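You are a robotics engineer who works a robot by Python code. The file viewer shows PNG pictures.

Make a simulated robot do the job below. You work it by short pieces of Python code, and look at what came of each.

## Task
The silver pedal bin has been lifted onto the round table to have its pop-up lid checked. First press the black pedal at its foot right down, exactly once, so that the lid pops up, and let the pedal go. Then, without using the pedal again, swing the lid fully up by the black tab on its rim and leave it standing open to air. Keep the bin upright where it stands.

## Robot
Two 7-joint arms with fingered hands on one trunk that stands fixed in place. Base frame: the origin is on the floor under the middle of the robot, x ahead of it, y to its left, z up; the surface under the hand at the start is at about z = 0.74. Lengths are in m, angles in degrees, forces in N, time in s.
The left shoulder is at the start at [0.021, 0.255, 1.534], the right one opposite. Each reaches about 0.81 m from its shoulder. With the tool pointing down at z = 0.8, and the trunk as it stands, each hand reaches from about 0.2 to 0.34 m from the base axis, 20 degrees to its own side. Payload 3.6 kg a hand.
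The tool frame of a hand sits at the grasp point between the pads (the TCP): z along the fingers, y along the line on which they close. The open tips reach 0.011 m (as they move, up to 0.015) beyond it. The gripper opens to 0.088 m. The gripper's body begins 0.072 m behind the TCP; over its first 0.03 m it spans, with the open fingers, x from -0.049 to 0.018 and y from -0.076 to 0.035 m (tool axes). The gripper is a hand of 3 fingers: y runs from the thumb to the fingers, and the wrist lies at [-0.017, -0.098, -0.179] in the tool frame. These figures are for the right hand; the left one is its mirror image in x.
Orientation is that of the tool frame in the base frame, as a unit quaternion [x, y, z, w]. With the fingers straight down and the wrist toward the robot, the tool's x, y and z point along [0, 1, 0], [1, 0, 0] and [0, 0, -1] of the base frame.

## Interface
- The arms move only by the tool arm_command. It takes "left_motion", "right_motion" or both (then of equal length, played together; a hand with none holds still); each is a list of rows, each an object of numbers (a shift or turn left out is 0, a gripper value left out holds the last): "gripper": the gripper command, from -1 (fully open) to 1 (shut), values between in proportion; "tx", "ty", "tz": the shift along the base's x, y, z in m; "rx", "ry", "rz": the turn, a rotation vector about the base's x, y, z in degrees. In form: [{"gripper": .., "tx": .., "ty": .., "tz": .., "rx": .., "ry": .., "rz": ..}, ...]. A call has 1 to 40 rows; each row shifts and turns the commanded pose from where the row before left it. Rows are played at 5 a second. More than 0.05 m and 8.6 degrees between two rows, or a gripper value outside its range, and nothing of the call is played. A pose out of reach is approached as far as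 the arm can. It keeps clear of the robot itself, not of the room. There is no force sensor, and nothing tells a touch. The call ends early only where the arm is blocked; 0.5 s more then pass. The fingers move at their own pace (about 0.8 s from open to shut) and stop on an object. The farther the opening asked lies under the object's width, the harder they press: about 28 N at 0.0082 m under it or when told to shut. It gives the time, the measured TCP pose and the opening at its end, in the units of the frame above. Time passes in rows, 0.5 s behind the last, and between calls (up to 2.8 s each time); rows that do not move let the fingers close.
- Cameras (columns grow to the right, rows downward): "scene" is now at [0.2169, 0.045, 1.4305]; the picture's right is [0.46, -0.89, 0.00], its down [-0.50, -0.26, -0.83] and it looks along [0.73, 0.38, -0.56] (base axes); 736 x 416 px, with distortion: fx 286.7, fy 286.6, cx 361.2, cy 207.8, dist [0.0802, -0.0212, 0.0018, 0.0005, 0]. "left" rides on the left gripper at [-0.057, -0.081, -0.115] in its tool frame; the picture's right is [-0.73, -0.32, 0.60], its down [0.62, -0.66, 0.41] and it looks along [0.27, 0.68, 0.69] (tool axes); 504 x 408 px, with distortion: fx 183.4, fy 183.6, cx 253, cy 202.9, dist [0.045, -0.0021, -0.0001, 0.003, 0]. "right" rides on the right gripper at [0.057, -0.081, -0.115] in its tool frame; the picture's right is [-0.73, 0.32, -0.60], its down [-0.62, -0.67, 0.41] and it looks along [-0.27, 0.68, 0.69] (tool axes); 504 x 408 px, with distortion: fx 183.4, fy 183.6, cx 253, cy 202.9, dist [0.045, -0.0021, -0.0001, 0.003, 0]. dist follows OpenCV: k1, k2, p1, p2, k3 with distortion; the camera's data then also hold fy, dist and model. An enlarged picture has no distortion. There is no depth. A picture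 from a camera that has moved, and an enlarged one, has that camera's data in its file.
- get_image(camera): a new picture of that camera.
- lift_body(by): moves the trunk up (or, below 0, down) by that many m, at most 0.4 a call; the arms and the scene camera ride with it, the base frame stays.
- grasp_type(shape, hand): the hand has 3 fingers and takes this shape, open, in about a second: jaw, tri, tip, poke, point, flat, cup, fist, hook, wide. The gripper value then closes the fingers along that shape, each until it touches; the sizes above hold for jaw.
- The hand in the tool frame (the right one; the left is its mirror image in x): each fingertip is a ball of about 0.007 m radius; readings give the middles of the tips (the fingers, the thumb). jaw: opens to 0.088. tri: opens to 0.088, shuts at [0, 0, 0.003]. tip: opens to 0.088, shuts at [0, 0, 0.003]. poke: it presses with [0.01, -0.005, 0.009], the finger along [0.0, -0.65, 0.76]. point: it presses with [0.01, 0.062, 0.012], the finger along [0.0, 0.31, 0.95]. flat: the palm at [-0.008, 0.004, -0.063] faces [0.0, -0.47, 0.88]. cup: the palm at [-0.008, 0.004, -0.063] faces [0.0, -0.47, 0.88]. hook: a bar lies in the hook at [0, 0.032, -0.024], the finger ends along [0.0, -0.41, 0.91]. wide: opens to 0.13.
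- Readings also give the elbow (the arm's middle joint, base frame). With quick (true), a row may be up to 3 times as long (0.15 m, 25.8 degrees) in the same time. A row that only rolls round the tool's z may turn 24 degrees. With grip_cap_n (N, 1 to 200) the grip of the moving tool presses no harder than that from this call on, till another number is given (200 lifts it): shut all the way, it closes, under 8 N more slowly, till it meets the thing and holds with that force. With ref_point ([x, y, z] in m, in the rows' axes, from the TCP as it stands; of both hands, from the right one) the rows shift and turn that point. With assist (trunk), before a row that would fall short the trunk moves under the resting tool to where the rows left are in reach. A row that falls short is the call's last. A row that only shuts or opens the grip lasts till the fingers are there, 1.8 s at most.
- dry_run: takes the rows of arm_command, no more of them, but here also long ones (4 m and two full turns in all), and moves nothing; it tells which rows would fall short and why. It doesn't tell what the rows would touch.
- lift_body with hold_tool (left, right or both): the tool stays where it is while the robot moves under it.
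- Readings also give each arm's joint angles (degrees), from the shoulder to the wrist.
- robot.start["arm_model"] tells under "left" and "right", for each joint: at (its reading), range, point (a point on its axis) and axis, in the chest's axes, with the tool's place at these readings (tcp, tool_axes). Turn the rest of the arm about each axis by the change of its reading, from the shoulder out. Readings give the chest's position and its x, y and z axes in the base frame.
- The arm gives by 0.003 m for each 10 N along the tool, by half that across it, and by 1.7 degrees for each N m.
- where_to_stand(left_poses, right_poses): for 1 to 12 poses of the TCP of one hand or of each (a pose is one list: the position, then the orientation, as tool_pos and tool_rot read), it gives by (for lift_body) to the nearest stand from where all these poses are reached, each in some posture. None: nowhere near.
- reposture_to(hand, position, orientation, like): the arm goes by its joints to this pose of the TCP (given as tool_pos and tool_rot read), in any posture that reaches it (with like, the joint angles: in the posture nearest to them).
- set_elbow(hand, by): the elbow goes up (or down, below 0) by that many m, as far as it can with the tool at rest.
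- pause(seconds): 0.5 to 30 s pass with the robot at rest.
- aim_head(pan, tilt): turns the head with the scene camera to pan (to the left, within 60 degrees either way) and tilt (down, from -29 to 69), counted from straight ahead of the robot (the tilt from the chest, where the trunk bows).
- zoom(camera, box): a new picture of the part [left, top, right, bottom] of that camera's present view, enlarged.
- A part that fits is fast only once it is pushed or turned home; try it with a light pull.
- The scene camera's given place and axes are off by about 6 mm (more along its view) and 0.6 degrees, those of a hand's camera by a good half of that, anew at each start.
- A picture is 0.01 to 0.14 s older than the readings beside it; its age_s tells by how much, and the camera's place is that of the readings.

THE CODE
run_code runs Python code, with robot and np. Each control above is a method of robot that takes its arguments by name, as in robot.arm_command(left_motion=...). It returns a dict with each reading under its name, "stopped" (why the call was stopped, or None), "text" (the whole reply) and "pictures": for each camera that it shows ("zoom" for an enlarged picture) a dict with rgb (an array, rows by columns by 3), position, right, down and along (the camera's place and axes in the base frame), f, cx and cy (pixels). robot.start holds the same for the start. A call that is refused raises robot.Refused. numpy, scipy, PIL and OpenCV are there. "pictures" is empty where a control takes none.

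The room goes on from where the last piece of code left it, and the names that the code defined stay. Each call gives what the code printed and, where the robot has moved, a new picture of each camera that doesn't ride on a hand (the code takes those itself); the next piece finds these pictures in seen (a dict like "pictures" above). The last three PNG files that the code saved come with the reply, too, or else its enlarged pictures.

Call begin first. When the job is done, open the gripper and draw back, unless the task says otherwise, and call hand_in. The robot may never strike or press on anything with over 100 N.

Request:
begin()

```text
The code runs in /workdir/runs/start0.
clock: 0.0
left_tool_pos: [0.3322, 0.466, 1.4989]
left_tool_rot: [0.707, 0.707, 0.0, 0.0]
left_gripper_width: 0.0877
left_shape: jaw
left_fingertips: [[-0.0097, 0.051, 0.0026], [0.0097, 0.0506, 0.0033], [0.0001, -0.0515, 0.001]]
left_joint angles: [-4.4, 76.7, 46.7, 122.1, 83.8, -98.9, 22.3]
left_elbow: [0.0367, 0.5611, 1.4801]
right_tool_pos: [0.4753, 0.0279, 1.5482]
right_tool_rot: [0.708, 0.706, -0.001, -0.001]
right_gripper_width: 0.088
right_shape: jaw
right_fingertips: [[0.0101, 0.0511, 0.0029], [-0.0105, 0.0503, 0.0033], [-0.0007, -0.0504, 0.0007]]
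right_joint angles: [104.3, 4.6, -70.9, 84.4, 65.0, -103.4, 73.0]
right_elbow: [0.3221, -0.2513, 1.6177]
trunk travel left (down, up): [-0.675, 0.082]
chest position: [0.0032, 0.0027, 1.5334]
chest axes: [[1.0, -0.0004, -0.0037], [0.0004, 1.0, -0.0015], [0.0037, 0.0015, 1.0]]
head pan, tilt: [27.4, 34.0]
at 0 s; pictures: scene
```

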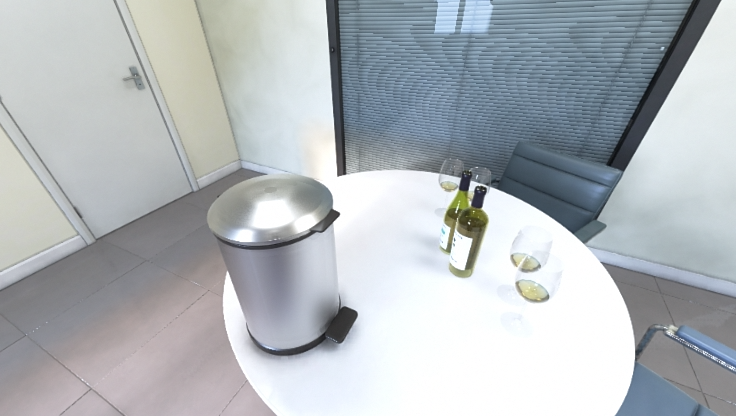

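```python
import json
from PIL import Image
s=robot.start
print(s.keys())
for k,v in s.items():
    if k not in('pictures','text'): print(k,v)
for k,v in s['pictures']['scene'].items():
    if k!='rgb': print(k,v)
z=robot.zoom(camera='scene',box=[180,150,400,370])
print({k:v for k,v in z['pictures']['zoom'].items() if k!='rgb'}, z['pictures']['zoom']['rgb'].shape)
Image.fromarray(z['pictures']['zoom']['rgb']).save('z0.png')
for c in ['left','right']:
    p=robot.get_image(camera=c)
    Image.fromarray(p['pictures'][c]['rgb']).save(c+'.png')
```

```text
dict_keys(['stopped', 'text', 'clock', 'left_tool_pos', 'left_tool_rot', 'left_gripper_width', 'left_shape', 'left_fingertips', 'left_joint angles', 'left_elbow', 'right_tool_pos', 'right_tool_rot', 'right_gripper_width', 'right_shape', 'right_fingertips', 'right_joint angles', 'right_elbow', 'trunk travel left (down, up)', 'chest position', 'chest axes', 'head pan, tilt', 'pictures', 'arm_model'])
stopped None
clock 0.0
left_tool_pos [0.3322, 0.466, 1.4989]
left_tool_rot [0.707, 0.707, 0.0, 0.0]
left_gripper_width 0.0877
left_shape jaw
left_fingertips [[-0.0097, 0.051, 0.0026], [0.0097, 0.0506, 0.0033], [0.0001, -0.0515, 0.001]]
left_joint angles [-4.4, 76.7, 46.7, 122.1, 83.8, -98.9, 22.3]
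left_elbow [0.0367, 0.5611, 1.4801]
right_tool_pos [0.4753, 0.0279, 1.5482]
right_tool_rot [0.708, 0.706, -0.001, -0.001]
right_gripper_width 0.088
right_shape jaw
right_fingertips [[0.0101, 0.0511, 0.0029], [-0.0105, 0.0503, 0.0033], [-0.0007, -0.0504, 0.0007]]
right_joint angles [104.3, 4.6, -70.9, 84.4, 65.0, -103.4, 73.0]
right_elbow [0.3221, -0.2513, 1.6177]
trunk travel left (down, up) [-0.675, 0.082]
chest position [0.0032, 0.0027, 1.5334]
chest axes [[1.0, -0.0004, -0.0037], [0.0004, 1.0, -0.0015], [0.0037, 0.0015, 1.0]]
head pan, tilt [27.4, 34.0]
arm_model {'left': {'at': [-4.38, 76.7, 46.66, 122.09, 83.8, -98.92, 22.29], 'range': [[-66.0, 170.0], [-23.0, 147.0], [-147.0, 147.0], [2.0, 144.0], [-164.0, 164.0], [-115.0, 115.0], [-172.0, 172.0]], 'point': [[0.0167, 0.1843, 0.0011], [0.0167, 0.2524, 0.0012], [0.0151, 0.3435, -0.0201], [0.0329, 0.5609, -0.0508], [0.1023, 0.5529, 0.016], [0.2263, 0.4792, 0.1484], [0.2596, 0.4793, 0.1046]], 'axis': [[0.0, -1.0, -0.0015], [0.9972, 0.0001, -0.0743], [0.0171, -0.9735, 0.228], [0.6756, -0.1568, -0.7204], [-0.6335, 0.3763, -0.6761], [-0.3019, -0.9247, -0.2318], [-0.6056, -0.0017, 0.7958]], 'slides': [False, False, False, False, False, False, False], 'tcp': [0.325, 0.4628, -0.0301], 'tool_axes': [[0.0001, 1.0, 0.0022], [1.0, -0.0001, 0.0047], [0.0047, 0.0022, -1.0]]}, 'right': {'at': [104.3, 4.63, -70.95, 84.36, 64.96, -103.43, 72.99], 'range': [[-66.0, 170.0], [-23.0, 147.0], [-147.0, 147.0], [2.0, 144.0], [-164.0, 164.0], [-115.0, 115.0], [-172.0, 172.0]], 'point': [[0.0167, -0.1888, 0.0005], [0.0167, -0.2569, 0.0004], [0.1071, -0.2645, 0.0237], [0.3177, -0.2547, 0.0877], [0.3538, -0.1741, 0.127], [0.3709, 0.0078, 0.1974], [0.4042, 0.0079, 0.1536]], 'axis': [[0.0, -1.0, -0.0015], [0.2491, 0.0014, -0.9685], [0.9653, -0.0811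, 0.2481], [-0.2609, -0.3267, 0.9084], [0.0875, 0.9291, 0.3593], [0.7606, -0.2952, 0.5782], [0.6054, 0.0008, -0.7959]], 'slides': [False, False, False, False, False, False, False], 'tcp': [0.4696, 0.0248, 0.0189], 'tool_axes': [[0.0018, 1.0, 0.0024], [1.0, -0.0018, 0.0045], [0.0045, 0.0024, -1.0]]}}
position [0.2169 0.045  1.4305]
right [ 4.599e-01 -8.880e-01  3.000e-04]
down [-0.4982 -0.2583 -0.8277]
along [ 0.735   0.3805 -0.5612]
f 286.7
cx 361.2
cy 207.8
fy 286.6
dist [ 0.0802 -0.0212  0.0018  0.0005  0.    ]
model radial
age_s 0.124
{'position': array([0.2169, 0.045 , 1.4305]), 'right': array([ 4.599e-01, -8.880e-01,  3.000e-04]), 'down': array([-0.4982, -0.2583, -0.8277]), 'along': array([ 0.735 ,  0.3805, -0.5612]), 'f': 553.2, 'cx': 500.7, 'cy': 111.1, 'age_s': 0.124} (416, 736, 3)
at 0 s; pictures: z0.png, left.png, right.png
```

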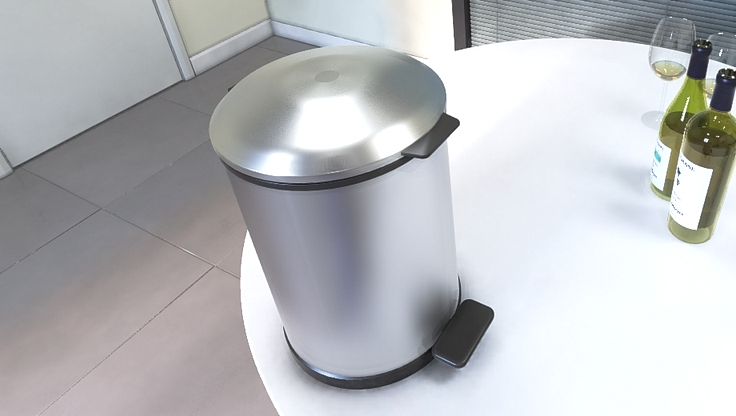

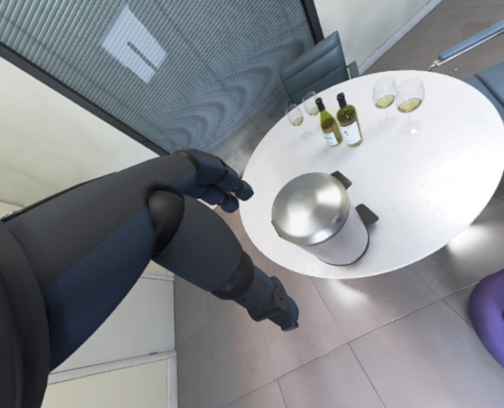

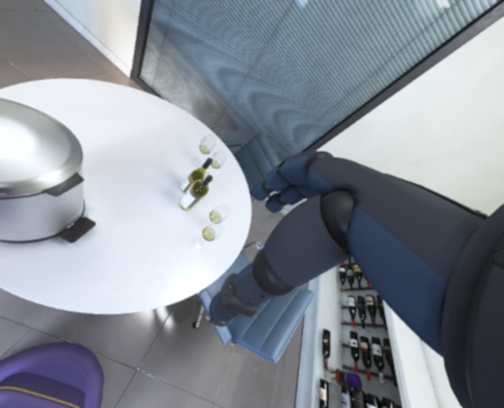

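```python
import cv2
from scipy.spatial.transform import Rotation as R
def ray(p,u,v):
    if 'dist' in p and p.get('dist') is not None:
        K=np.array([[p['f'],0,p['cx']],[0,p.get('fy',p['f']),p['cy']],[0,0,1]],float)
        x,y=cv2.undistortPoints(np.array([[[u,v]]],float),K,np.array(p['dist'],float))[0,0]
    else:
        x=(u-p['cx'])/p['f'];y=(v-p['cy'])/p['f']
    d=np.array(p['along'])+x*np.array(p['right'])+y*np.array(p['down'])
    return np.array(p['position'],float),d/np.linalg.norm(d)
def onz(p,u,v,z):
    o,d=ray(p,u,v);return o+d*(z-o[2])/d[2]
def tri(obs):
    A=np.zeros((3,3));b=np.zeros(3);rs=[ray(*o) for o in obs]
    for o,d in rs:
        M=np.eye(3)-np.outer(d,d);A+=M;b+=M@o
    x=np.linalg.solve(A,b)
    return x,[round(float(np.linalg.norm(np.cross(x-o,d))),4) for o,d in rs]
def proj(p,X):
    X=np.atleast_2d(np.array(X,float))-np.array(p['position'])
    c=np.stack([X@p['right'],X@p['down'],X@p['along']],1)
    K=np.array([[p['f'],0,p['cx']],[0,p.get('fy',p['f']),p['cy']],[0,0,1]],float)
    d=np.array(p['dist'],float) if p.get('dist') is not None else np.zeros(5)
    return cv2.projectPoints(c,np.zeros(3),np.zeros(3),K,d)[0][:,0]
def zm(cam,box,name):
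    z=robot.zoom(camera=cam,box=box)['pictures']['zoom'];Image.fromarray(z['rgb']).save(name+'.png');return z
np.set_printoptions(precision=4,suppress=True)
zs=zm('scene',[270,190,400,360],'zs')
zl=zm('left',[260,155,400,275],'zl')
zr=zm('right',[0,140,130,260],'zr')
for z in (zs,zl,zr): print({k:v for k,v in z.items() if k!='rgb'},z['rgb'].shape)
```

```text
{'position': array([0.2169, 0.045 , 1.4305]), 'right': array([ 0.4599, -0.888 ,  0.0003]), 'down': array([-0.4982, -0.2583, -0.8277]), 'along': array([ 0.735 ,  0.3805, -0.5612]), 'f': 716.2, 'cx': 432.5, 'cy': 44.4, 'age_s': 0.124} (416, 736, 3)
{'position': array([0.2533, 0.4086, 1.6144]), 'right': array([-0.3191, -0.7337, -0.5999]), 'down': array([-0.6647,  0.6244, -0.4101]), 'along': array([ 0.6754,  0.2679, -0.687 ]), 'f': 628.0, 'cx': -3.4, 'cy': 163.1, 'age_s': 0.113} (408, 504, 3)
{'position': array([0.3962, 0.087 , 1.6639]), 'right': array([ 0.3171, -0.7353,  0.599 ]), 'down': array([-0.6669, -0.6219, -0.4103]), 'along': array([ 0.6742, -0.2693, -0.6877]), 'f': 637.0, 'cx': 842.7, 'cy': 213.8, 'age_s': 0.138} (408, 504, 3)
at 0 s; pictures: zs.png, zl.png, zr.png
```

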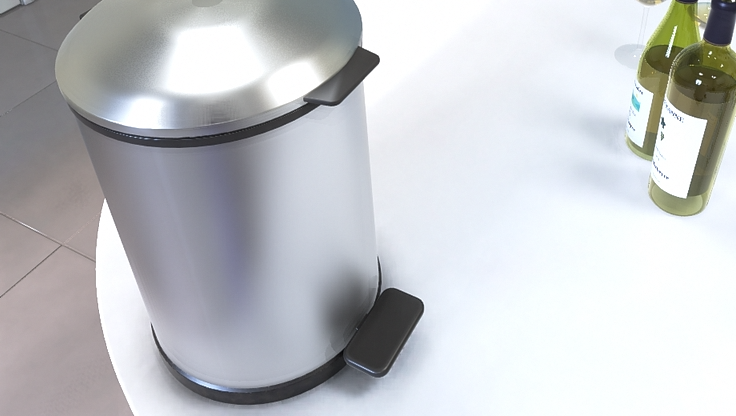

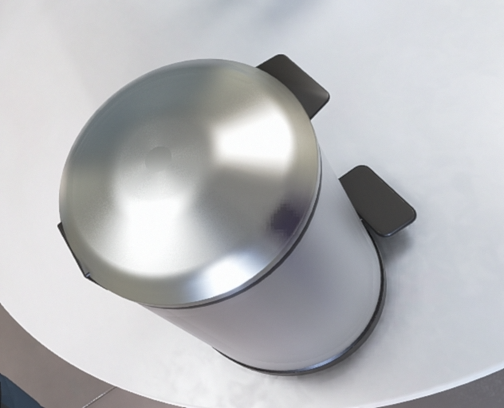

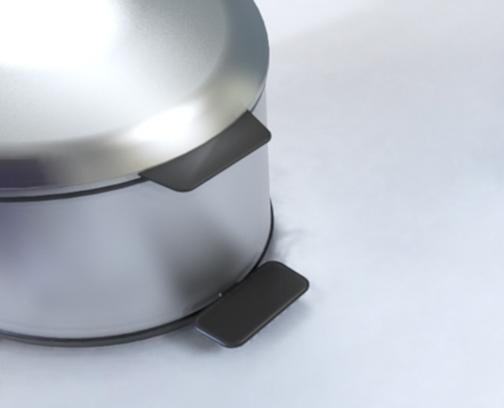

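```python
pts={'tab_near':[(zs,335,104),(zl,329,96),(zr,184,191)],
'tab_far':[(zs,379,59),(zl,281,54),(zr,271,137)],
'tab_in_near':[(zs,304,98),(zl,310,119),(zr,139,173)],
'tab_in_far':[(zs,359,47),(zl,256,67),(zr,248,110)],
'ped_near':[(zs,381,375),(zl,417,214),(zr,231,346)],
'ped_far':[(zs,424,302),(zl,363,165),(zr,310,283)],
'ped_in_near':[(zs,343,357),(zl,386,237),(zr,193,324)],
'ped_in_far':[(zs,389,287),(zr,271,260)],
'lidtop':[(zs,206,1),(zl,158,158)]}
for k,o in pts.items(): print(k,*tri(o))
# base ring
for z,P in ((zs,[(153,335),(175,376),(210,398),(250,405),(290,399),(330,377)]),(zl,[(225,357),(260,373),(295,377),(340,362),(372,330),(385,285)]),(zr,[(0,338),(50,346),(110,345),(160,335)])):
    print(np.array([onz(z,u,v,0.74) for u,v in P]))
```

```text
tab_near [0.562  0.3091 1.0916] [0.0052, 0.0051, 0.0054]
tab_far [0.6271 0.309  1.0923] [0.005, 0.0055, 0.0049]
tab_in_near [0.5558 0.3334 1.0923] [0.0049, 0.0042, 0.0053]
tab_in_far [0.6334 0.3327 1.0931] [0.0051, 0.0049, 0.0052]
ped_near [0.5523 0.2811 0.7712] [0.0092, 0.0074, 0.01]
ped_far [0.6432 0.2812 0.7706] [0.007, 0.0055, 0.0078]
ped_in_near [0.5524 0.3238 0.7676] [0.007, 0.0062, 0.0075]
ped_in_far [0.6443 0.3289 0.7596] [0.0073, 0.0073]
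lidtop [0.5972 0.4537 1.1237] [0.0058, 0.0058]
[[0.4889 0.5239 0.74  ]
 [0.4647 0.4691 0.74  ]
 [0.4633 0.4215 0.74  ]
 [0.476  0.3816 0.74  ]
 [0.4991 0.3503 0.74  ]
 [0.5366 0.3281 0.74  ]]
[[0.5534 0.5729 0.74  ]
 [0.5129 0.5459 0.74  ]
 [0.4872 0.5124 0.74  ]
 [0.4751 0.4578 0.74  ]
 [0.4866 0.405  0.74  ]
 [0.5216 0.3589 0.74  ]]
[[0.47   0.4318 0.74  ]
 [0.4821 0.4014 0.74  ]
 [0.505  0.3705 0.74  ]
 [0.5324 0.3498 0.74  ]]
at 0 s; pictures: none, as the robot has not moved
```

```python
sc=robot.start['pictures']['scene']
E=np.array([onz(sc,u,v,0.74) for u,v in [(223,300),(232,350),(275,414),(400,170),(345,174),(520,199),(590,249),(625,305),(635,350),(615,414)]])
print(E)
A=np.c_[2*E[:,:2],np.ones(len(E))];c=np.linalg.lstsq(A,(E[:,:2]**2).sum(1),rcond=None)[0];print('table',c[:2],np.sqrt(c[2]+c[0]**2+c[1]**2))
for n,(u,v) in {'b1':(460,271),'b2':(450,248),'g1':(515,322),'g2':(510,292),'g3':(444,213)}.items(): print(n,onz(sc,u,v,0.74))
R0=R.from_quat([0.7071,0.7071,0,0])
def Rv(x=0,y=0,z=0): return R.from_rotvec(np.radians([x,y,z]))
Rp=Rv(x=25)*R0
print(Rp.as_matrix())
print(robot.where_to_stand(left_poses=[[0.597,0.297,0.755,*Rp.as_quat()],[0.597,0.27,0.85,*Rp.as_quat()]])['text'])
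Rp2=Rv(y=-20)*Rv(x=25)*R0
print(robot.where_to_stand(left_poses=[[0.597,0.297,0.755,*Rp2.as_quat()],[0.597,0.27,0.85,*Rp2.as_quat()]])['text'])
```

```text
[[ 0.5216  0.6486  0.74  ]
 [ 0.4291  0.5092  0.74  ]
 [ 0.3741  0.3248  0.74  ]
 [ 1.5341  0.4949  0.74  ]
 [ 1.3603  0.7317  0.74  ]
 [ 1.5049 -0.0744  0.74  ]
 [ 1.2603 -0.2977  0.74  ]
 [ 1.0334 -0.353   0.74  ]
 [ 0.8858 -0.3473  0.74  ]
 [ 0.6997 -0.2821  0.74  ]]
table [0.9831 0.2516] 0.6094398497757325
b1 [0.9467 0.066  0.74  ]
b2 [1.0412 0.1189 0.74  ]
g1 [ 0.8304 -0.0967  0.74  ]
g2 [ 0.9314 -0.0782  0.74  ]
g3 [1.2456 0.1903 0.74  ]
[[ 0.      1.      0.    ]
 [ 0.9063  0.      0.4226]
 [ 0.4226  0.     -0.9063]]
by: -0.4
by: -0.4
at 0 s; pictures: scene
```

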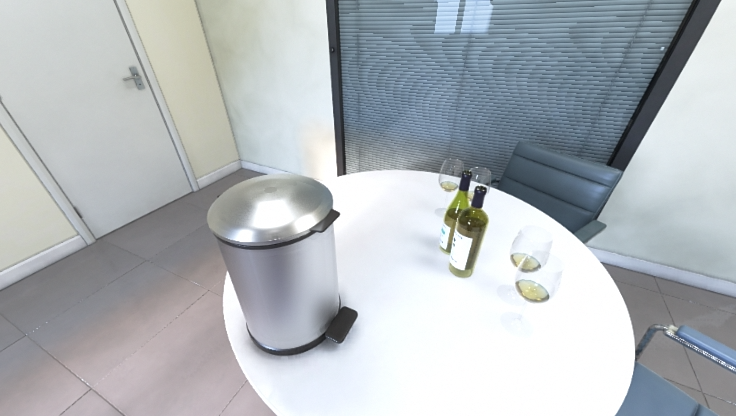

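```python
from scipy.optimize import least_squares
AM=robot.start['arm_model']
def fk(h,q):
    m=AM[h];Rm=np.eye(3);t=np.zeros(3);P=[]
    for i in range(7):
        p=np.array(m['point'][i]);a=np.array(m['axis'][i]);a=a/np.linalg.norm(a)
        P.append(Rm@p+t)
        Ri=R.from_rotvec(a*np.radians(q[i]-m['at'][i])).as_matrix()
        t=Rm@(p-Ri@p)+t;Rm=Rm@Ri
    return Rm@np.array(m['tcp'])+t,Rm@np.array(m['tool_axes']).T,np.array(P)
def fkb(h,q,cp,ca):
    p,M,P=fk(h,q);C=np.array(ca).T
    return C@p+cp,C@M,P@C.T+cp
s=robot.start
print(fkb('left',s['left_joint angles'],np.array(s['chest position']),s['chest axes']))
def ik(h,pos,rot,q0,cp,ca=np.eye(3),w=0.0003):
    rg=np.array(AM[h]['range'],float);q0=np.clip(q0,rg[:,0]+3.1,rg[:,1]-3.1)
    def f(q):
        p,M,P=fkb(h,q,cp,ca)
        return np.r_[(p-pos),0.3*(R.from_matrix(M)*rot.inv()).as_rotvec(),w*np.radians(q-q0)]
    r=least_squares(f,q0,bounds=(rg[:,0]+3,rg[:,1]-3))
    return r.x,np.linalg.norm(r.fun[:6])
rng=np.random.default_rng(0)
def iks(h,pos,rot,cp,ca=np.eye(3),n=12):
    rg=np.array(AM[h]['range'],float);out=[]
    for i in range(n):
        q0=rg.mean(1)+(rg[:,1]-rg[:,0])*rng.uniform(-.3,.3,7)
        q,e=ik(h,np.array(pos),rot,q0,cp,ca)
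        if e<0.002: out.append(q)
    return out
for dz in (-0.3,-0.4,-0.5):
  for nm,rot in (('Rp',Rp),('Rp2',Rp2),('Rp3',Rv(y=-40)*Rv(x=25)*R0)):
    cp=np.array([0.003,0.003,1.533+dz])
    o=iks('left',[0.597,0.297,0.755],rot,cp,n=5)
    print(dz,nm,[(np.round(q).tolist(),np.round(fkb('left',q,cp,np.eye(3))[2][3],2).tolist()) for q in o[:2]])
```

```text
(array([0.3283, 0.4653, 1.5015]), array([[ 0.0004,  1.    ,  0.0017],
       [ 1.    , -0.0004,  0.0006],
       [ 0.0006,  0.0017, -1.    ]]), array([[0.02  , 0.187 , 1.5342],
       [0.02  , 0.2551, 1.5342],
       [0.0184, 0.3462, 1.5127],
       [0.0361, 0.5635, 1.4816],
       [0.1057, 0.5556, 1.5482],
       [0.2301, 0.482 , 1.6803],
       [0.2633, 0.482 , 1.6364]]))
-0.3 Rp [([62.0, 21.0, -103.0, 48.0, 28.0, -48.0, 60.0], [0.28, 0.34, 1.09]), ([76.0, -16.0, 144.0, 48.0, -75.0, 6.0, -83.0], [0.31, 0.19, 1.14])]
-0.3 Rp2 [([29.0, -20.0, 39.0, 57.0, -50.0, -13.0, -9.0], [0.19, 0.17, 0.98]), ([24.0, 7.0, -18.0, 57.0, -43.0, -36.0, 41.0], [0.17, 0.28, 0.96])]
-0.3 Rp3 [([31.0, 18.0, -55.0, 49.0, -64.0, -48.0, 102.0], [0.19, 0.33, 0.98]), ([33.0, 19.0, -63.0, 49.0, -59.0, -50.0, 103.0], [0.2, 0.33, 0.99])]
-0.4 Rp [([37.0, -20.0, 28.0, 71.0, -42.0, -55.0, -24.0], [0.22, 0.16, 0.91]), ([37.0, -20.0, 28.0, 71.0, 139.0, 55.0, 156.0], [0.22, 0.16, 0.91])]
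-0.4 Rp2 [([22.0, 5.0, -10.0, 80.0, 151.0, 50.0, -164.0], [0.16, 0.28, 0.86]), ([22.0, 4.0, -9.0, 80.0, -29.0, -49.0, 15.0], [0.16, 0.28, 0.86])]
-0.4 Rp3 [([18.0, -19.0, 23.0, 78.0, -44.0, -8.0, 1.0], [0.14, 0.16, 0.86]), ([16.0, -15.0, 17.0, 78.0, -56.0, -12.0, 20.0], [0.13, 0.18, 0.85])]
-0.5 Rp [([51.0, 28.0, -47.0, 82.0, 14.0, -84.0, 25.0], [0.26, 0.38, 0.87]), ([41.0, -20.0, 23.0, 82.0, -39.0, -71.0, -28.0], [0.24, 0.16, 0.83])]
-0.5 Rp2 [([26.0, -12.0, 9.0, 93.0, -29.0, -57.0, -14.0], [0.18, 0.2, 0.77]), ([57.0, 40.0, -71.0, 93.0, 5.0, -73.0, 56.0], [0.24, 0.44, 0.9])]
-0.5 Rp3 [([19.0, -20.0, 17.0, 95.0, -28.0, -27.0, -17.0], [0.14, 0.16, 0.76]), ([27.0, 28.0, -37.0, 95.0, -34.0, -59.0, 52.0], [0.17, 0.39, 0.79])]
at 0 s; pictures: none, as the robot has not moved
```

```python
ST=dict(robot.start)
def upd(r):
    global ST
    for k,v in r.items():
        if k not in ('pictures','text'): ST[k]=v
    return r
def pose(h): return np.array(ST[h+'_tool_pos'],float),R.from_quat(ST[h+'_tool_rot'])
def mkrows(p0,r0,p1,r1,step=0.03,ang=6,g=None):
    dp=np.array(p1)-p0;rv=np.degrees((r1*r0.inv()).as_rotvec())
    n=int(max(1,np.ceil(np.linalg.norm(dp)/step),np.ceil(np.linalg.norm(rv)/ang)))
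    row=dict(zip(['tx','ty','tz','rx','ry','rz'],map(float,np.r_[dp,rv]/n)))
    if g is not None: row['gripper']=g
    return [dict(row) for _ in range(n)]
def show(h):
    p,r=pose(h);print(h,p,np.round(r.as_quat(),3),'w',ST[h+'_gripper_width'],'q',ST[h+'_joint angles'],'elb',ST[h+'_elbow'],'t',ST['clock'])
def play(h,rows,**kw):
    r=None
    for i in range(0,len(rows),40):
        r=upd(robot.arm_command(**{h+'_motion':rows[i:i+40]},**kw))
        if r['stopped']: print('STOPPED',r['stopped']);break
    show(h);return r
def goto(h,p1,r1=None,step=0.03,ang=6,g=None,dry=False,**kw):
    p0,r0=pose(h);r1=r0 if r1 is None else r1
    rows=mkrows(p0,r0,p1,r1,step,ang,g)
    if dry: print(robot.dry_run(**{h+'_motion':rows[:40]})['text']);return
    return play(h,rows,**kw)
def img(c,name=None):
    p=robot.get_image(camera=c)['pictures'][c];Image.fromarray(p['rgb']).save((name or c)+'.png');return p
goto('right',[0.45,-0.2,1.5],Rv(z=40)*R0,dry=True)
goto('left',[0.45,0.2,1.38],Rv(y=-25)*Rv(x=25)*R0,dry=True)
```

```text
every row is in reach
right fingertips at the last pose, as now bent (base frame): [[0.482, -0.16, 1.499], [0.495, -0.175, 1.499], [0.411, -0.233, 1.5]]
left hand would fall short: row 11 (row 11: joint 1, 2 at its end (1 is at the shoulder); short by 0.007 m and 1.0 degrees; another posture of the arm reaches the last pose; with assist the robot looks for a place from which the rows are in reach)
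left fingertips at the last pose, as now bent (base frame): [[0.497, 0.192, 1.397], [0.494, 0.21, 1.405], [0.402, 0.2, 1.359]]
at 0 s; pictures: scene
```

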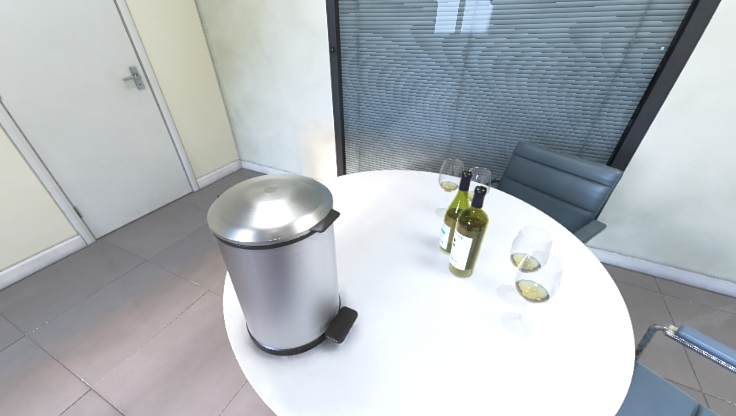

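```python
goto('right',[0.45,-0.2,1.5],Rv(z=40)*R0)
RP=Rv(y=-30)*Rv(x=25)*R0
cp=np.array(ST['chest position'])
q,e=ik('left',np.array([0.52,0.2,1.33]),RP,np.array([35,15,-25,85,-35,-50,30.]),cp,ST['chest axes']);print(q,e,fkb('left',q,cp,ST['chest axes'])[2])
r=upd(robot.reposture_to(hand='left',position=[0.52,0.2,1.33],orientation=RP.as_quat().tolist(),like=q.tolist()));print(r['text'])
pl=img('left');pr=img('right')
```

```text
right [ 0.4502 -0.2013  1.502 ] [0.422 0.907 0.002 0.003] w 0.088 q [90.9, 52.6, -62.3, 110.3, 88.6, -80.9, 18.3] elb [0.2284, -0.4895, 1.552] t 2.9
[ 22.9492   7.5783 -28.46   116.6816 -33.4477 -82.7181  18.5163] 4.0797665185741525e-07 [[0.0203 0.1855 1.5333]
 [0.0203 0.2536 1.5334]
 [0.0564 0.266  1.4479]
 [0.1648 0.2812 1.2568]
 [0.2385 0.234  1.2978]
 [0.3506 0.1396 1.4276]
 [0.3992 0.1582 1.4097]]
clock: 7.5
left_tool_pos: [0.5202, 0.2011, 1.331]
left_tool_rot: [0.627, 0.707, 0.325, 0.027]
left_gripper_width: 0.0877
left_shape: jaw
left_fingertips: [[-0.0097, 0.051, 0.0026], [0.0097, 0.0506, 0.0033], [0.0001, -0.0515, 0.001]]
left_joint angles: [44.8, 30.0, -57.6, 117.4, -15.4, -97.6, 47.9]
left_elbow: [0.233, 0.3885, 1.3467]
right_tool_pos: [0.4495, -0.202, 1.5008]
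right_tool_rot: [0.422, 0.907, 0.002, 0.002]
right_gripper_width: 0.088
right_shape: jaw
right_fingertips: [[0.0101, 0.0511, 0.0029], [-0.0105, 0.0503, 0.0033], [-0.0007, -0.0504, 0.0007]]
right_joint angles: [91.8, 53.1, -63.6, 110.6, 89.0, -80.1, 18.5]
right_elbow: [0.2295, -0.4885, 1.5524]
trunk travel left (down, up): [-0.675, 0.082]
chest position: [0.004, -0.001, 1.5342]
chest axes: [[1.0, 0.0, -0.0041], [0.0, 1.0, 0.0004], [0.0041, -0.0004, 1.0]]
head pan, tilt: [27.4, 34.0]
at 8 s; pictures: scene, left.png, right.png
```

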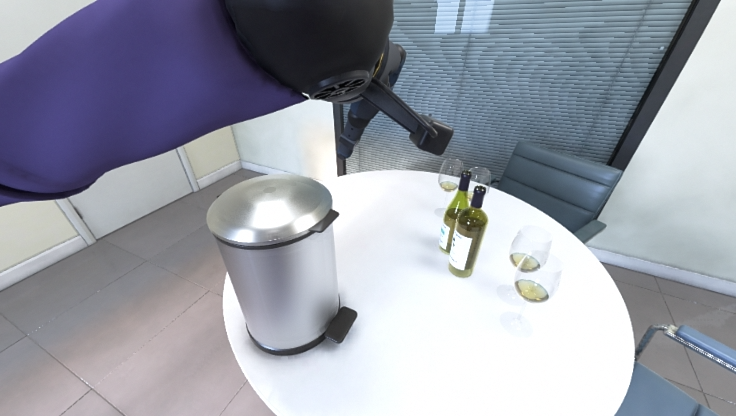

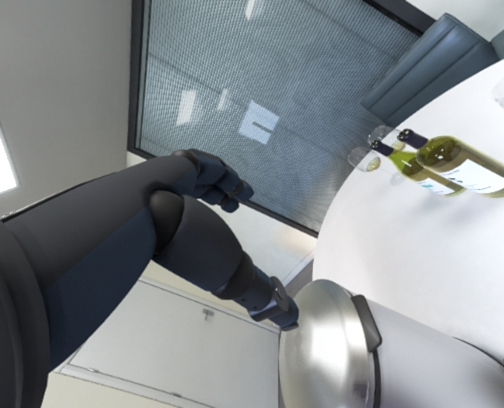

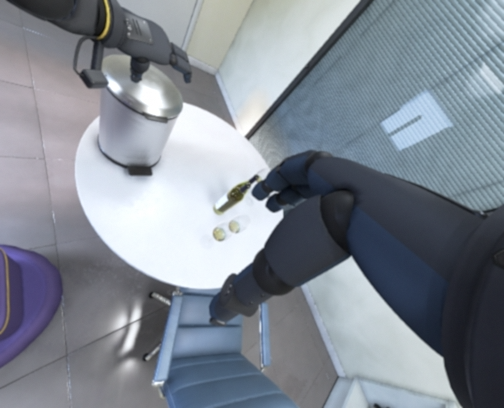

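```python
r=upd(robot.lift_body(by=-0.18));print(r['text'])
pl=img('left');pr=img('right')
```

```text
clock: 10.3
left_tool_pos: [0.519, 0.1997, 1.1506]
left_tool_rot: [0.628, 0.707, 0.325, 0.029]
left_gripper_width: 0.0877
left_shape: jaw
left_fingertips: [[-0.0097, 0.051, 0.0026], [0.0097, 0.0506, 0.0033], [0.0001, -0.0515, 0.001]]
left_joint angles: [25.9, 12.1, -32.8, 119.5, -31.6, -87.5, 22.5]
left_elbow: [0.1769, 0.3035, 1.0816]
right_tool_pos: [0.4485, -0.2022, 1.3239]
right_tool_rot: [0.422, 0.907, 0.002, 0.002]
right_gripper_width: 0.088
right_shape: jaw
right_fingertips: [[0.0101, 0.0511, 0.0029], [-0.0105, 0.0503, 0.0033], [-0.0007, -0.0504, 0.0007]]
right_joint angles: [79.4, 47.2, -44.2, 112.6, 82.4, -92.2, 19.0]
right_elbow: [0.2561, -0.4707, 1.3241]
trunk travel left (down, up): [-0.495, 0.262]
chest position: [0.0131, -0.0005, 1.3531]
chest axes: [[0.9996, 0.0, -0.0272], [0.0, 1.0, 0.0005], [0.0272, -0.0005, 0.9996]]
head pan, tilt: [27.4, 34.0]
at 10 s; pictures: scene, left.png, right.png
```

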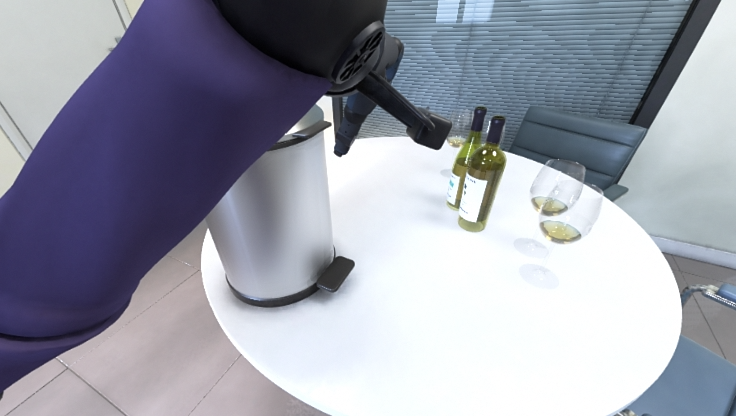

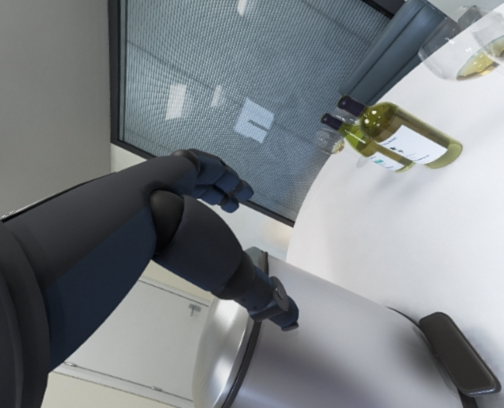

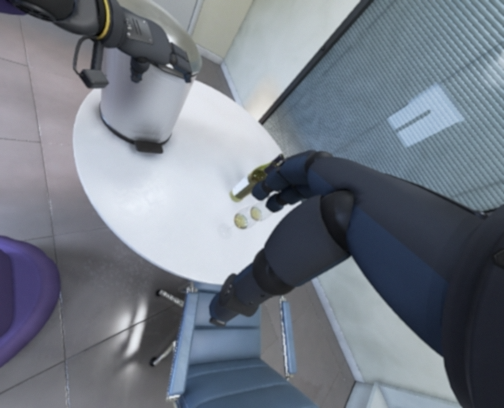

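```python
sA=seen['scene'];lA=pl
zsA=zm('scene',[280,225,390,315],'zsA')
zlA=zm('left',[390,290,504,408],'zlA')
r=upd(robot.lift_body(by=-0.17));print(r['text'])
pl=img('left')
```

```text
clock: 13.0
left_tool_pos: [0.5183, 0.2003, 0.981]
left_tool_rot: [0.627, 0.707, 0.326, 0.028]
left_gripper_width: 0.0877
left_shape: jaw
left_fingertips: [[-0.0097, 0.051, 0.0026], [0.0097, 0.0506, 0.0033], [0.0001, -0.0515, 0.001]]
left_joint angles: [17.8, -4.5, -21.5, 126.3, -41.3, -78.0, 4.6]
left_elbow: [0.1517, 0.217, 0.8849]
right_tool_pos: [0.448, -0.2023, 1.1526]
right_tool_rot: [0.422, 0.907, 0.002, 0.0]
right_gripper_width: 0.088
right_shape: jaw
right_fingertips: [[0.0101, 0.0511, 0.0029], [-0.0105, 0.0503, 0.0033], [-0.0007, -0.0504, 0.0007]]
right_joint angles: [78.7, 46.1, -35.3, 119.6, 82.0, -98.7, 23.1]
right_elbow: [0.286, -0.4668, 1.1371]
trunk travel left (down, up): [-0.325, 0.432]
chest position: [0.0454, -0.0009, 1.1832]
chest axes: [[0.9937, 0.0001, -0.1124], [0.0, 1.0, 0.0006], [0.1124, -0.0006, 0.9937]]
head pan, tilt: [27.4, 34.0]
at 13 s; pictures: scene, zsA.png, zlA.png, left.png
```

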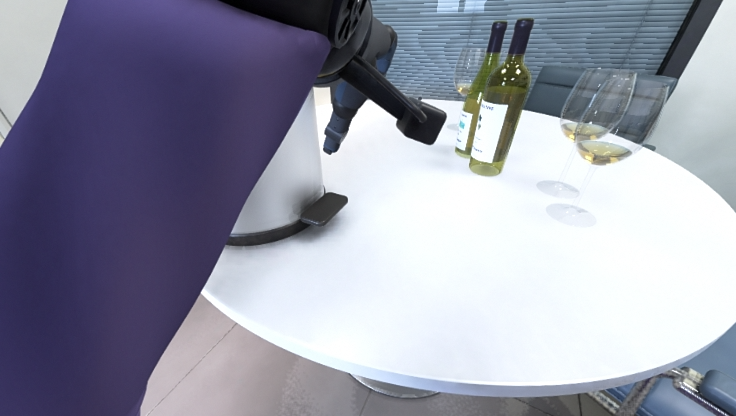

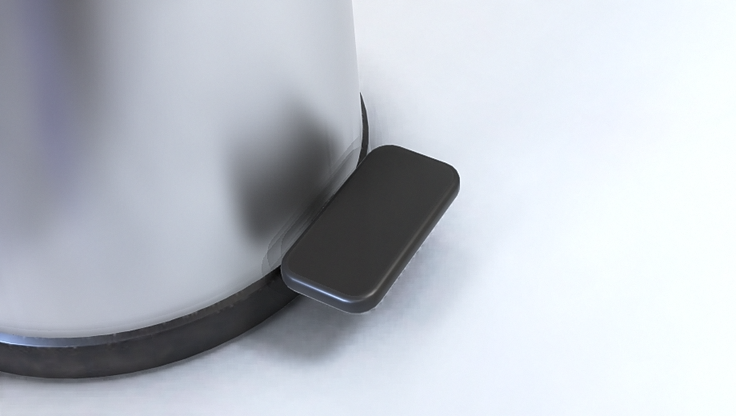

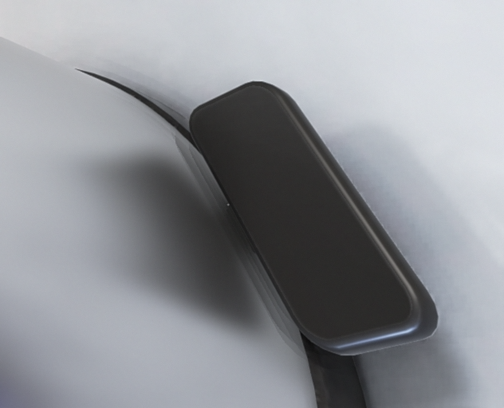

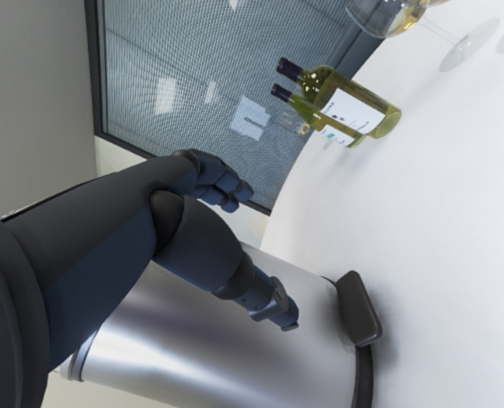

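```python
zsB=zm('scene',[275,175,375,245],'zsB')
zlB=zm('left',[305,260,415,360],'zlB')
pr=img('right','tmp')
u,v=proj(pr,[0.597,0.30,0.77])[0];print(u,v)
zrB=zm('right',[int(u-45),int(v-40),int(u+45),int(v+35)],'zrB')
```

```text
163.49619386135458 119.79061110421647
at 13 s; pictures: zlB.png, tmp.png, zrB.png
```

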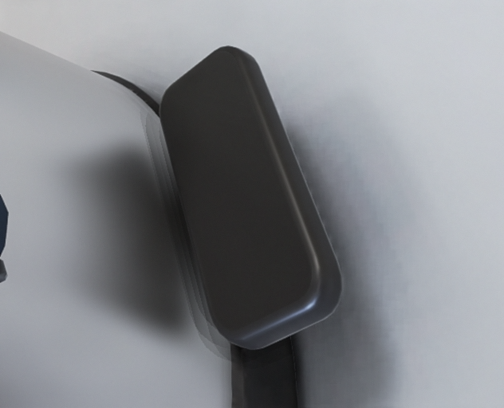

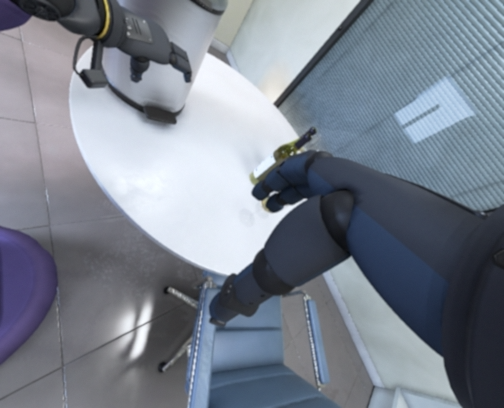

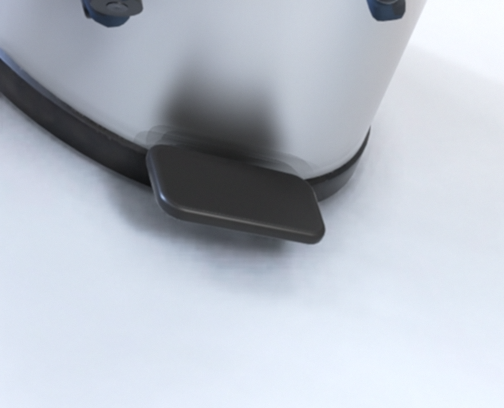

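View /workdir/runs/start0/zsB.png

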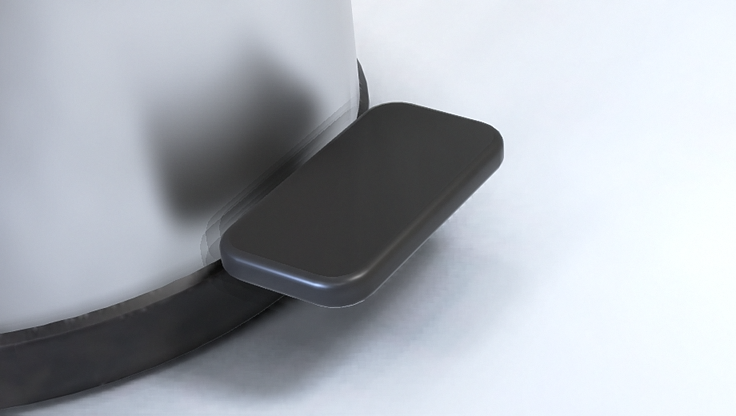

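```python
C={'no':[(zsB,352,287),(zlB,325,292),(zrB,165,207)],'fo':[(zsB,515,130),(zlB,232,38),(zrB,330,238)],'fi':[(zsB,385,97),(zlB,155,100),(zrB,303,175)],'ni':[(zsB,213,247),(zlB,226,352),(zrB,145,143)]}
for k,o in C.items(): print(k,*tri(o),tri(o[:2])[0],tri(o[1:])[0])
# base ring bottom edge
for z,P in ((zsB,[(0,410),(100,387),(200,347),(280,299)]),(zsA,[(0,374),(100,376),(200,355),(295,300)])):
    print(np.array([onz(z,u,v,0.74) for u,v in P]))
r=play('left',[{'gripper':1.0}]+[{}]*2);print(r['left_fingertips'])
goto('left',[0.585,0.265,0.87],RP,dry=True)
```

```text
no [0.5367 0.2688 0.7931] [0.0039, 0.0006, 0.0034] [0.5392 0.2705 0.7883] [0.5348 0.2661 0.7989]
fo [0.6297 0.2714 0.7901] [0.004, 0.001, 0.0039] [0.6277 0.2693 0.7899] [0.631  0.2743 0.79  ]
fi [0.6235 0.3142 0.7944] [0.0042, 0.0005, 0.0042] [0.628  0.3168 0.7889] [0.622  0.3129 0.7984]
ni [0.5361 0.3148 0.791 ] [0.0034, 0.0009, 0.0043] [0.5368 0.3147 0.7881] [0.5333 0.3092 0.7986]
[[0.4936 0.3644 0.74  ]
 [0.5148 0.3454 0.74  ]
 [0.5432 0.3309 0.74  ]
 [0.5739 0.3233 0.74  ]]
[[0.4628 0.4163 0.74  ]
 [0.4827 0.3756 0.74  ]
 [0.5125 0.3427 0.74  ]
 [0.5587 0.3221 0.74  ]]
left [0.5193 0.2006 0.9792] [0.627 0.707 0.325 0.027] w 0.0002 q [17.8, -4.5, -21.5, 126.2, -41.3, -77.9, 4.7] elb [0.1494, 0.2217, 0.8825] t 17.1
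[[-0.0094, 0.0012, 0.0022], [0.0094, 0.0011, 0.002], [0.0002, -0.0022, 0.0]]
every row is in reach
left fingertips at the last pose, as now bent (base frame): [[0.589, 0.256, 0.866], [0.585, 0.274, 0.874], [0.584, 0.265, 0.869]]
at 17 s; pictures: scene
```

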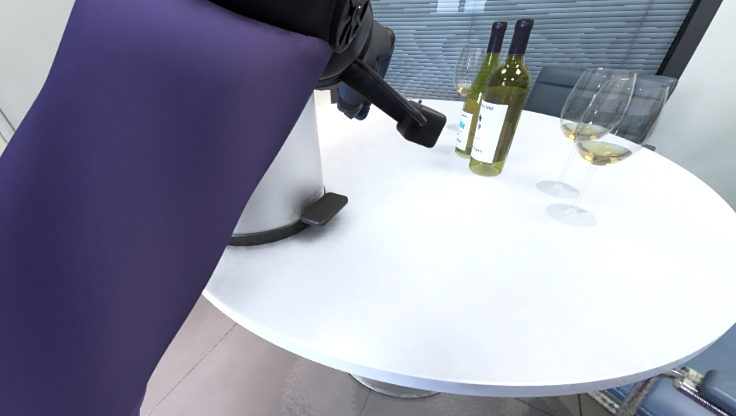

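```python
goto('left',[0.575,0.235,0.86],RP,step=0.02)
pl=img('left')
u,v=proj(pl,[0.583,0.292,0.79])[0];print(u,v)
zlC=zm('left',[int(u-85),int(v-85),int(u+85),int(v+85)],'zlC')
zsC=zm('scene',[270,130,420,245],'zsC')
```

```text
left [0.5768 0.235  0.8616] [0.628 0.705 0.328 0.034] w 0.0002 q [19.3, 12.0, -26.1, 104.2, -37.9, -62.7, 32.1] elb [0.1547, 0.3072, 0.8877] t 21.0
293.5478977849008 300.8059294984574
at 21 s; pictures: scene, left.png, zlC.png, zsC.png
```

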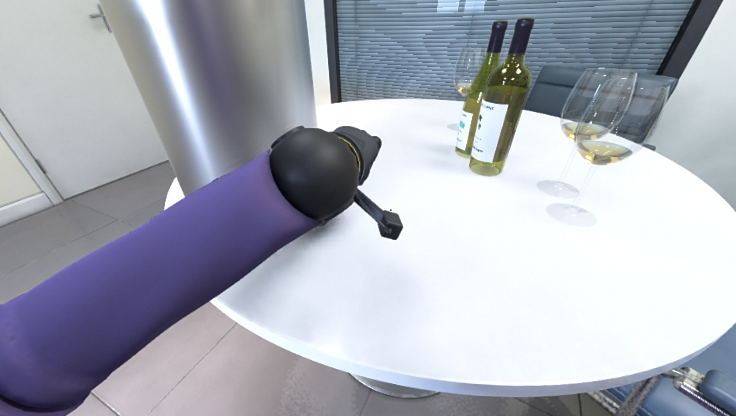

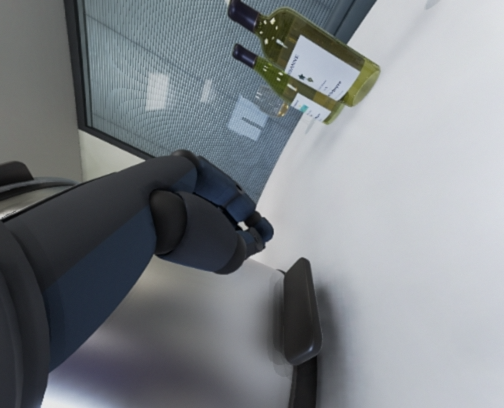

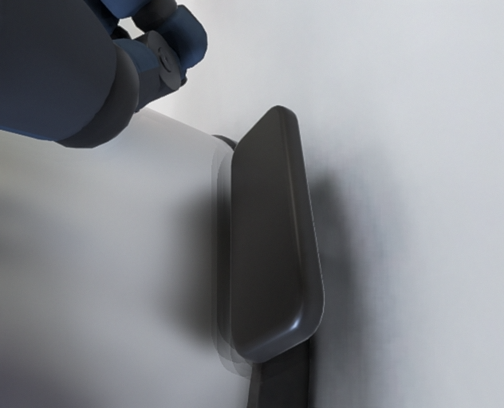

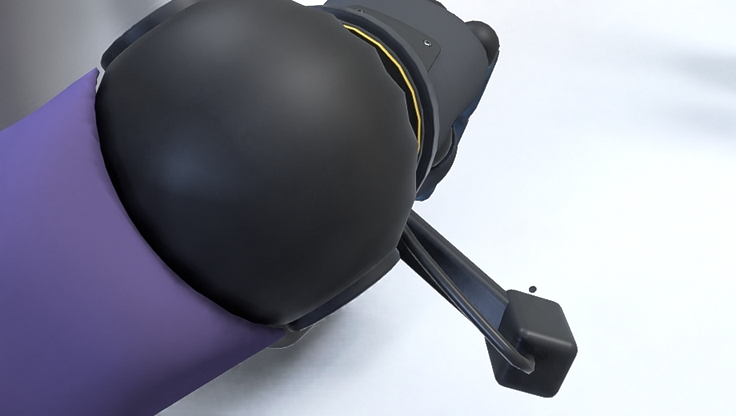

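```python
def corr(p,e):
    M=np.array([p['right'],p['down'],p['along']]).T
    M2=M@R.from_rotvec(e[3:]).as_matrix()
    q=dict(p);q['position']=np.array(p['position'])+M@e[:3];q['right'],q['down'],q['along']=M2.T
    return q
OBS={'no':[('s',zsB,352,287),('l',zlB,325,292),('r',zrB,165,207),('l',zlC,303,320),('l',zlA,424,318),('s',zsA,367,303),('s',zs,382,376),('l',zl,419,215),('r',zr,230,346)],
'fo':[('s',zsB,515,130),('l',zlB,232,38),('r',zrB,330,238),('l',zlC,283,100),('l',zlA,265,78),('s',zsA,465,165),('s',zs,426,300),('l',zl,363,162),('r',zr,312,281)],
'fi':[('s',zsB,385,97),('l',zlB,155,100),('r',zrB,303,175),('l',zlC,232,150),('l',zlA,185,112),('s',zsA,377,140)],
'ni':[('s',zsB,213,247),('l',zlB,226,352),('r',zrB,145,143),('l',zlC,230,365),('l',zlA,315,347),('s',zsA,275,273)]}
for k in ('tab_near','tab_far','tab_in_near','tab_in_far','lidtop'):
    OBS[k]=[({id(zs):'s',id(zl):'l',id(zr):'r'}[id(z)],z,u,v) for z,u,v in pts[k]]
def bundle(OBS):
    ks=list(OBS);X0=np.array([tri([o[1:] for o in OBS[k]])[0] for k in ks])
    sig={'s':np.array([.004,.004,.008]+[np.radians(.45)]*3),'l':np.array([.0025,.0025,.004]+[np.radians(.3)]*3),'r':np.array([.0025,.0025,.004]+[np.radians(.3)]*3)}
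    def f(x):
        E={c:x[6*i:6*i+6]*sig[c] for i,c in enumerate('slr')};X=x[18:].reshape(-1,3);res=list(x[:18])
        for k,Xk in zip(ks,X):
            for c,z,u,v in OBS[k]:
                o,d=ray(corr(z,E[c]),u,v);res+=list(np.cross(Xk-o,d)/0.0012)
        return np.array(res)
    r=least_squares(f,np.r_[np.zeros(18),X0.ravel()],loss='soft_l1')
    print('mount',r.x[:18].reshape(3,6),'rms',np.sqrt(np.mean(r.fun[18:]**2)))
    for k,Xk in zip(ks,r.x[18:].reshape(-1,3)): print(k,Xk)
    return {c:r.x[6*i:6*i+6]*sig[c] for i,c in enumerate('slr')},dict(zip(ks,r.x[18:].reshape(-1,3)))
EE,XX=bundle(OBS)
for k in C: print(k,tri([o[1:] for o in OBS[k] if o[0]=='l']))
```

```text
mount [[-1.6444  0.1159  1.3682  0.3772  0.7147  2.11  ]
 [ 0.1212  0.0138  2.0557 -1.3     1.9547  0.3332]
 [ 0.1353  0.1242  0.4043 -1.1328  0.8688 -0.37  ]] rms 0.5523557976869842
no [0.5468 0.2794 0.7809]
fo [0.6395 0.2789 0.7803]
fi [0.6358 0.3236 0.783 ]
ni [0.5443 0.3225 0.7826]
tab_near [0.5603 0.3085 1.0914]
tab_far [0.6253 0.3083 1.0908]
tab_in_near [0.5543 0.3324 1.0925]
tab_in_far [0.6317 0.3317 1.0917]
lidtop [0.5924 0.4511 1.1271]
no (array([0.5477, 0.2806, 0.7799]), [0.0024, 0.0037, 0.0009, 0.0065])
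fo (array([0.6426, 0.2805, 0.7786]), [0.002, 0.0009, 0.0031, 0.0058])
fi (array([0.6357, 0.3229, 0.7841]), [0.002, 0.0005, 0.0025])
ni (array([0.5415, 0.3211, 0.7839]), [0.0016, 0.0018, 0.0032])
at 21 s; pictures: none, as the robot has not moved
```

```python
RR=R.from_rotvec(np.radians(22)*np.array([np.sin(np.radians(60)),-np.cos(np.radians(60)),0]))*Rv(z=65)*R0
goto('right',[0.53,-0.13,1.15],RR,dry=True)
RP=Rv(y=-18)*Rv(x=25)*R0
goto('left',[0.590,0.292,0.82],RP,dry=True)
```

```text
every row is in reach
right fingertips at the last pose, as now bent (base frame): [[0.541, -0.081, 1.166], [0.559, -0.09, 1.167], [0.51, -0.172, 1.13]]
every row is in reach
left fingertips at the last pose, as now bent (base frame): [[0.592, 0.283, 0.814], [0.589, 0.301, 0.822], [0.588, 0.292, 0.818]]
at 24 s; pictures: scene
```

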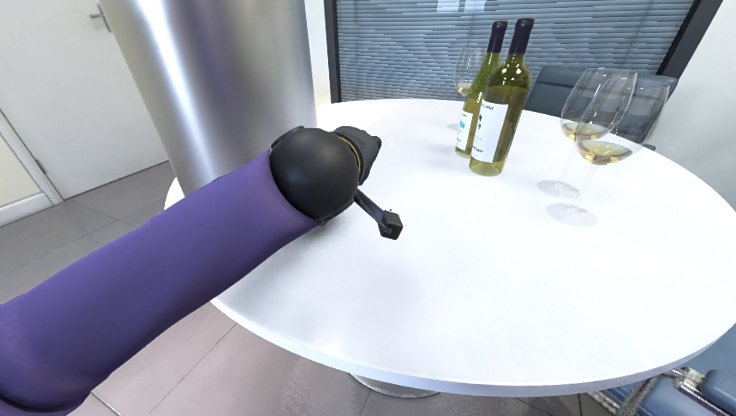

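```python
goto('right',[0.53,-0.13,1.15],RR)
upd(robot.aim_head(pan=42,tilt=14))
goto('left',[0.590,0.285,0.82],RP,step=0.012,ang=4)
pl=img('left');pr=img('right')
u,v=proj(pr,[0.592,0.30,0.79])[0];print(u,v)
zr1=zm('right',[int(u-50),int(v-45),int(u+50),int(v+35)],'zr1')
```

```text
right [ 0.5302 -0.1284  1.15  ] [0.216 0.958 0.181 0.058] w 0.088 q [70.1, 34.9, -31.5, 103.2, 84.5, -76.2, -12.0] elb [0.3113, -0.4209, 1.0861] t 27.7
left [0.5897 0.2846 0.8176] [ 0.657  0.707  0.258 -0.043] w 0.0002 q [23.5, 16.5, -22.7, 96.3, -22.8, -64.5, 24.5] elb [0.1761, 0.3312, 0.9017] t 31.5
157.95083726214318 194.64916695018812
at 32 s; pictures: scene, left.png, right.png, zr1.png
```

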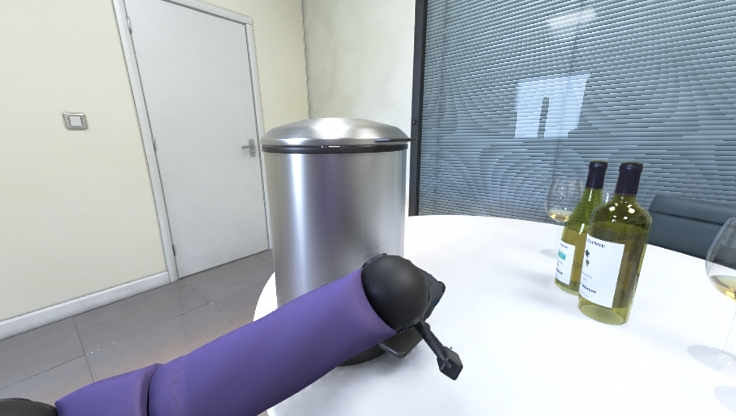

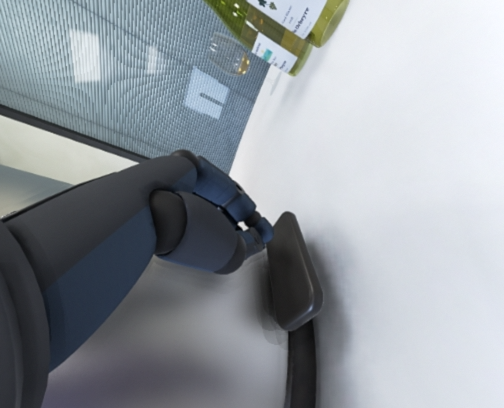

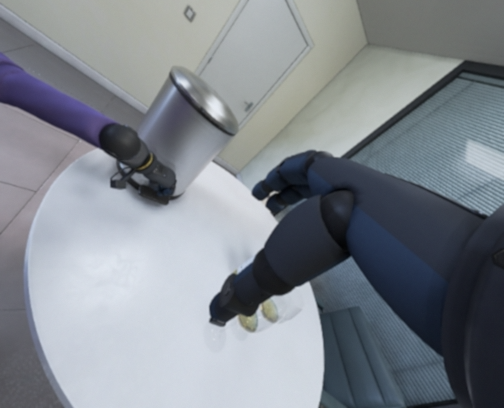

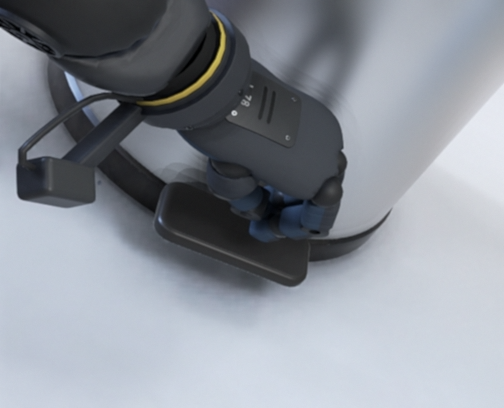

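```python
def tips(h):
    p,r=pose(h);return p+r.apply(np.array(ST[h+'_fingertips']))
def over(z,cam,name,extra=None,ped=True):
    im=z['rgb'].copy();zc=corr(z,EE[cam])
    if ped:
        P=proj(zc,[XX[k] for k in('no','fo','fi','ni')]);cv2.polylines(im,[np.round(P).astype(np.int32)],True,(255,0,0),1)
    for t in tips('left'):
        u,v=proj(zc,t)[0];d=np.linalg.norm(t-zc['position']);cv2.circle(im,(int(u),int(v)),int(z['f']*0.007/d),(0,255,0),1)
    if extra is not None:
        for u,v in proj(zc,extra): cv2.circle(im,(int(u),int(v)),2,(255,255,0),-1)
    Image.fromarray(im).save(name+'.png')
zl1=zm('left',[205,190,365,345],'zl1');over(zl1,'l','zl1')
over(zr1,'r','zr1')
zs1=zm('scene',[340,270,480,385],'zs1');over(zs1,'s','zs1')
print(tips('left'))
```

```text
[[0.5927 0.277  0.8123]
 [0.5901 0.294  0.82  ]
 [0.5891 0.2849 0.8168]]
at 34 s; pictures: zl1.png, zr1.png, zs1.png
```

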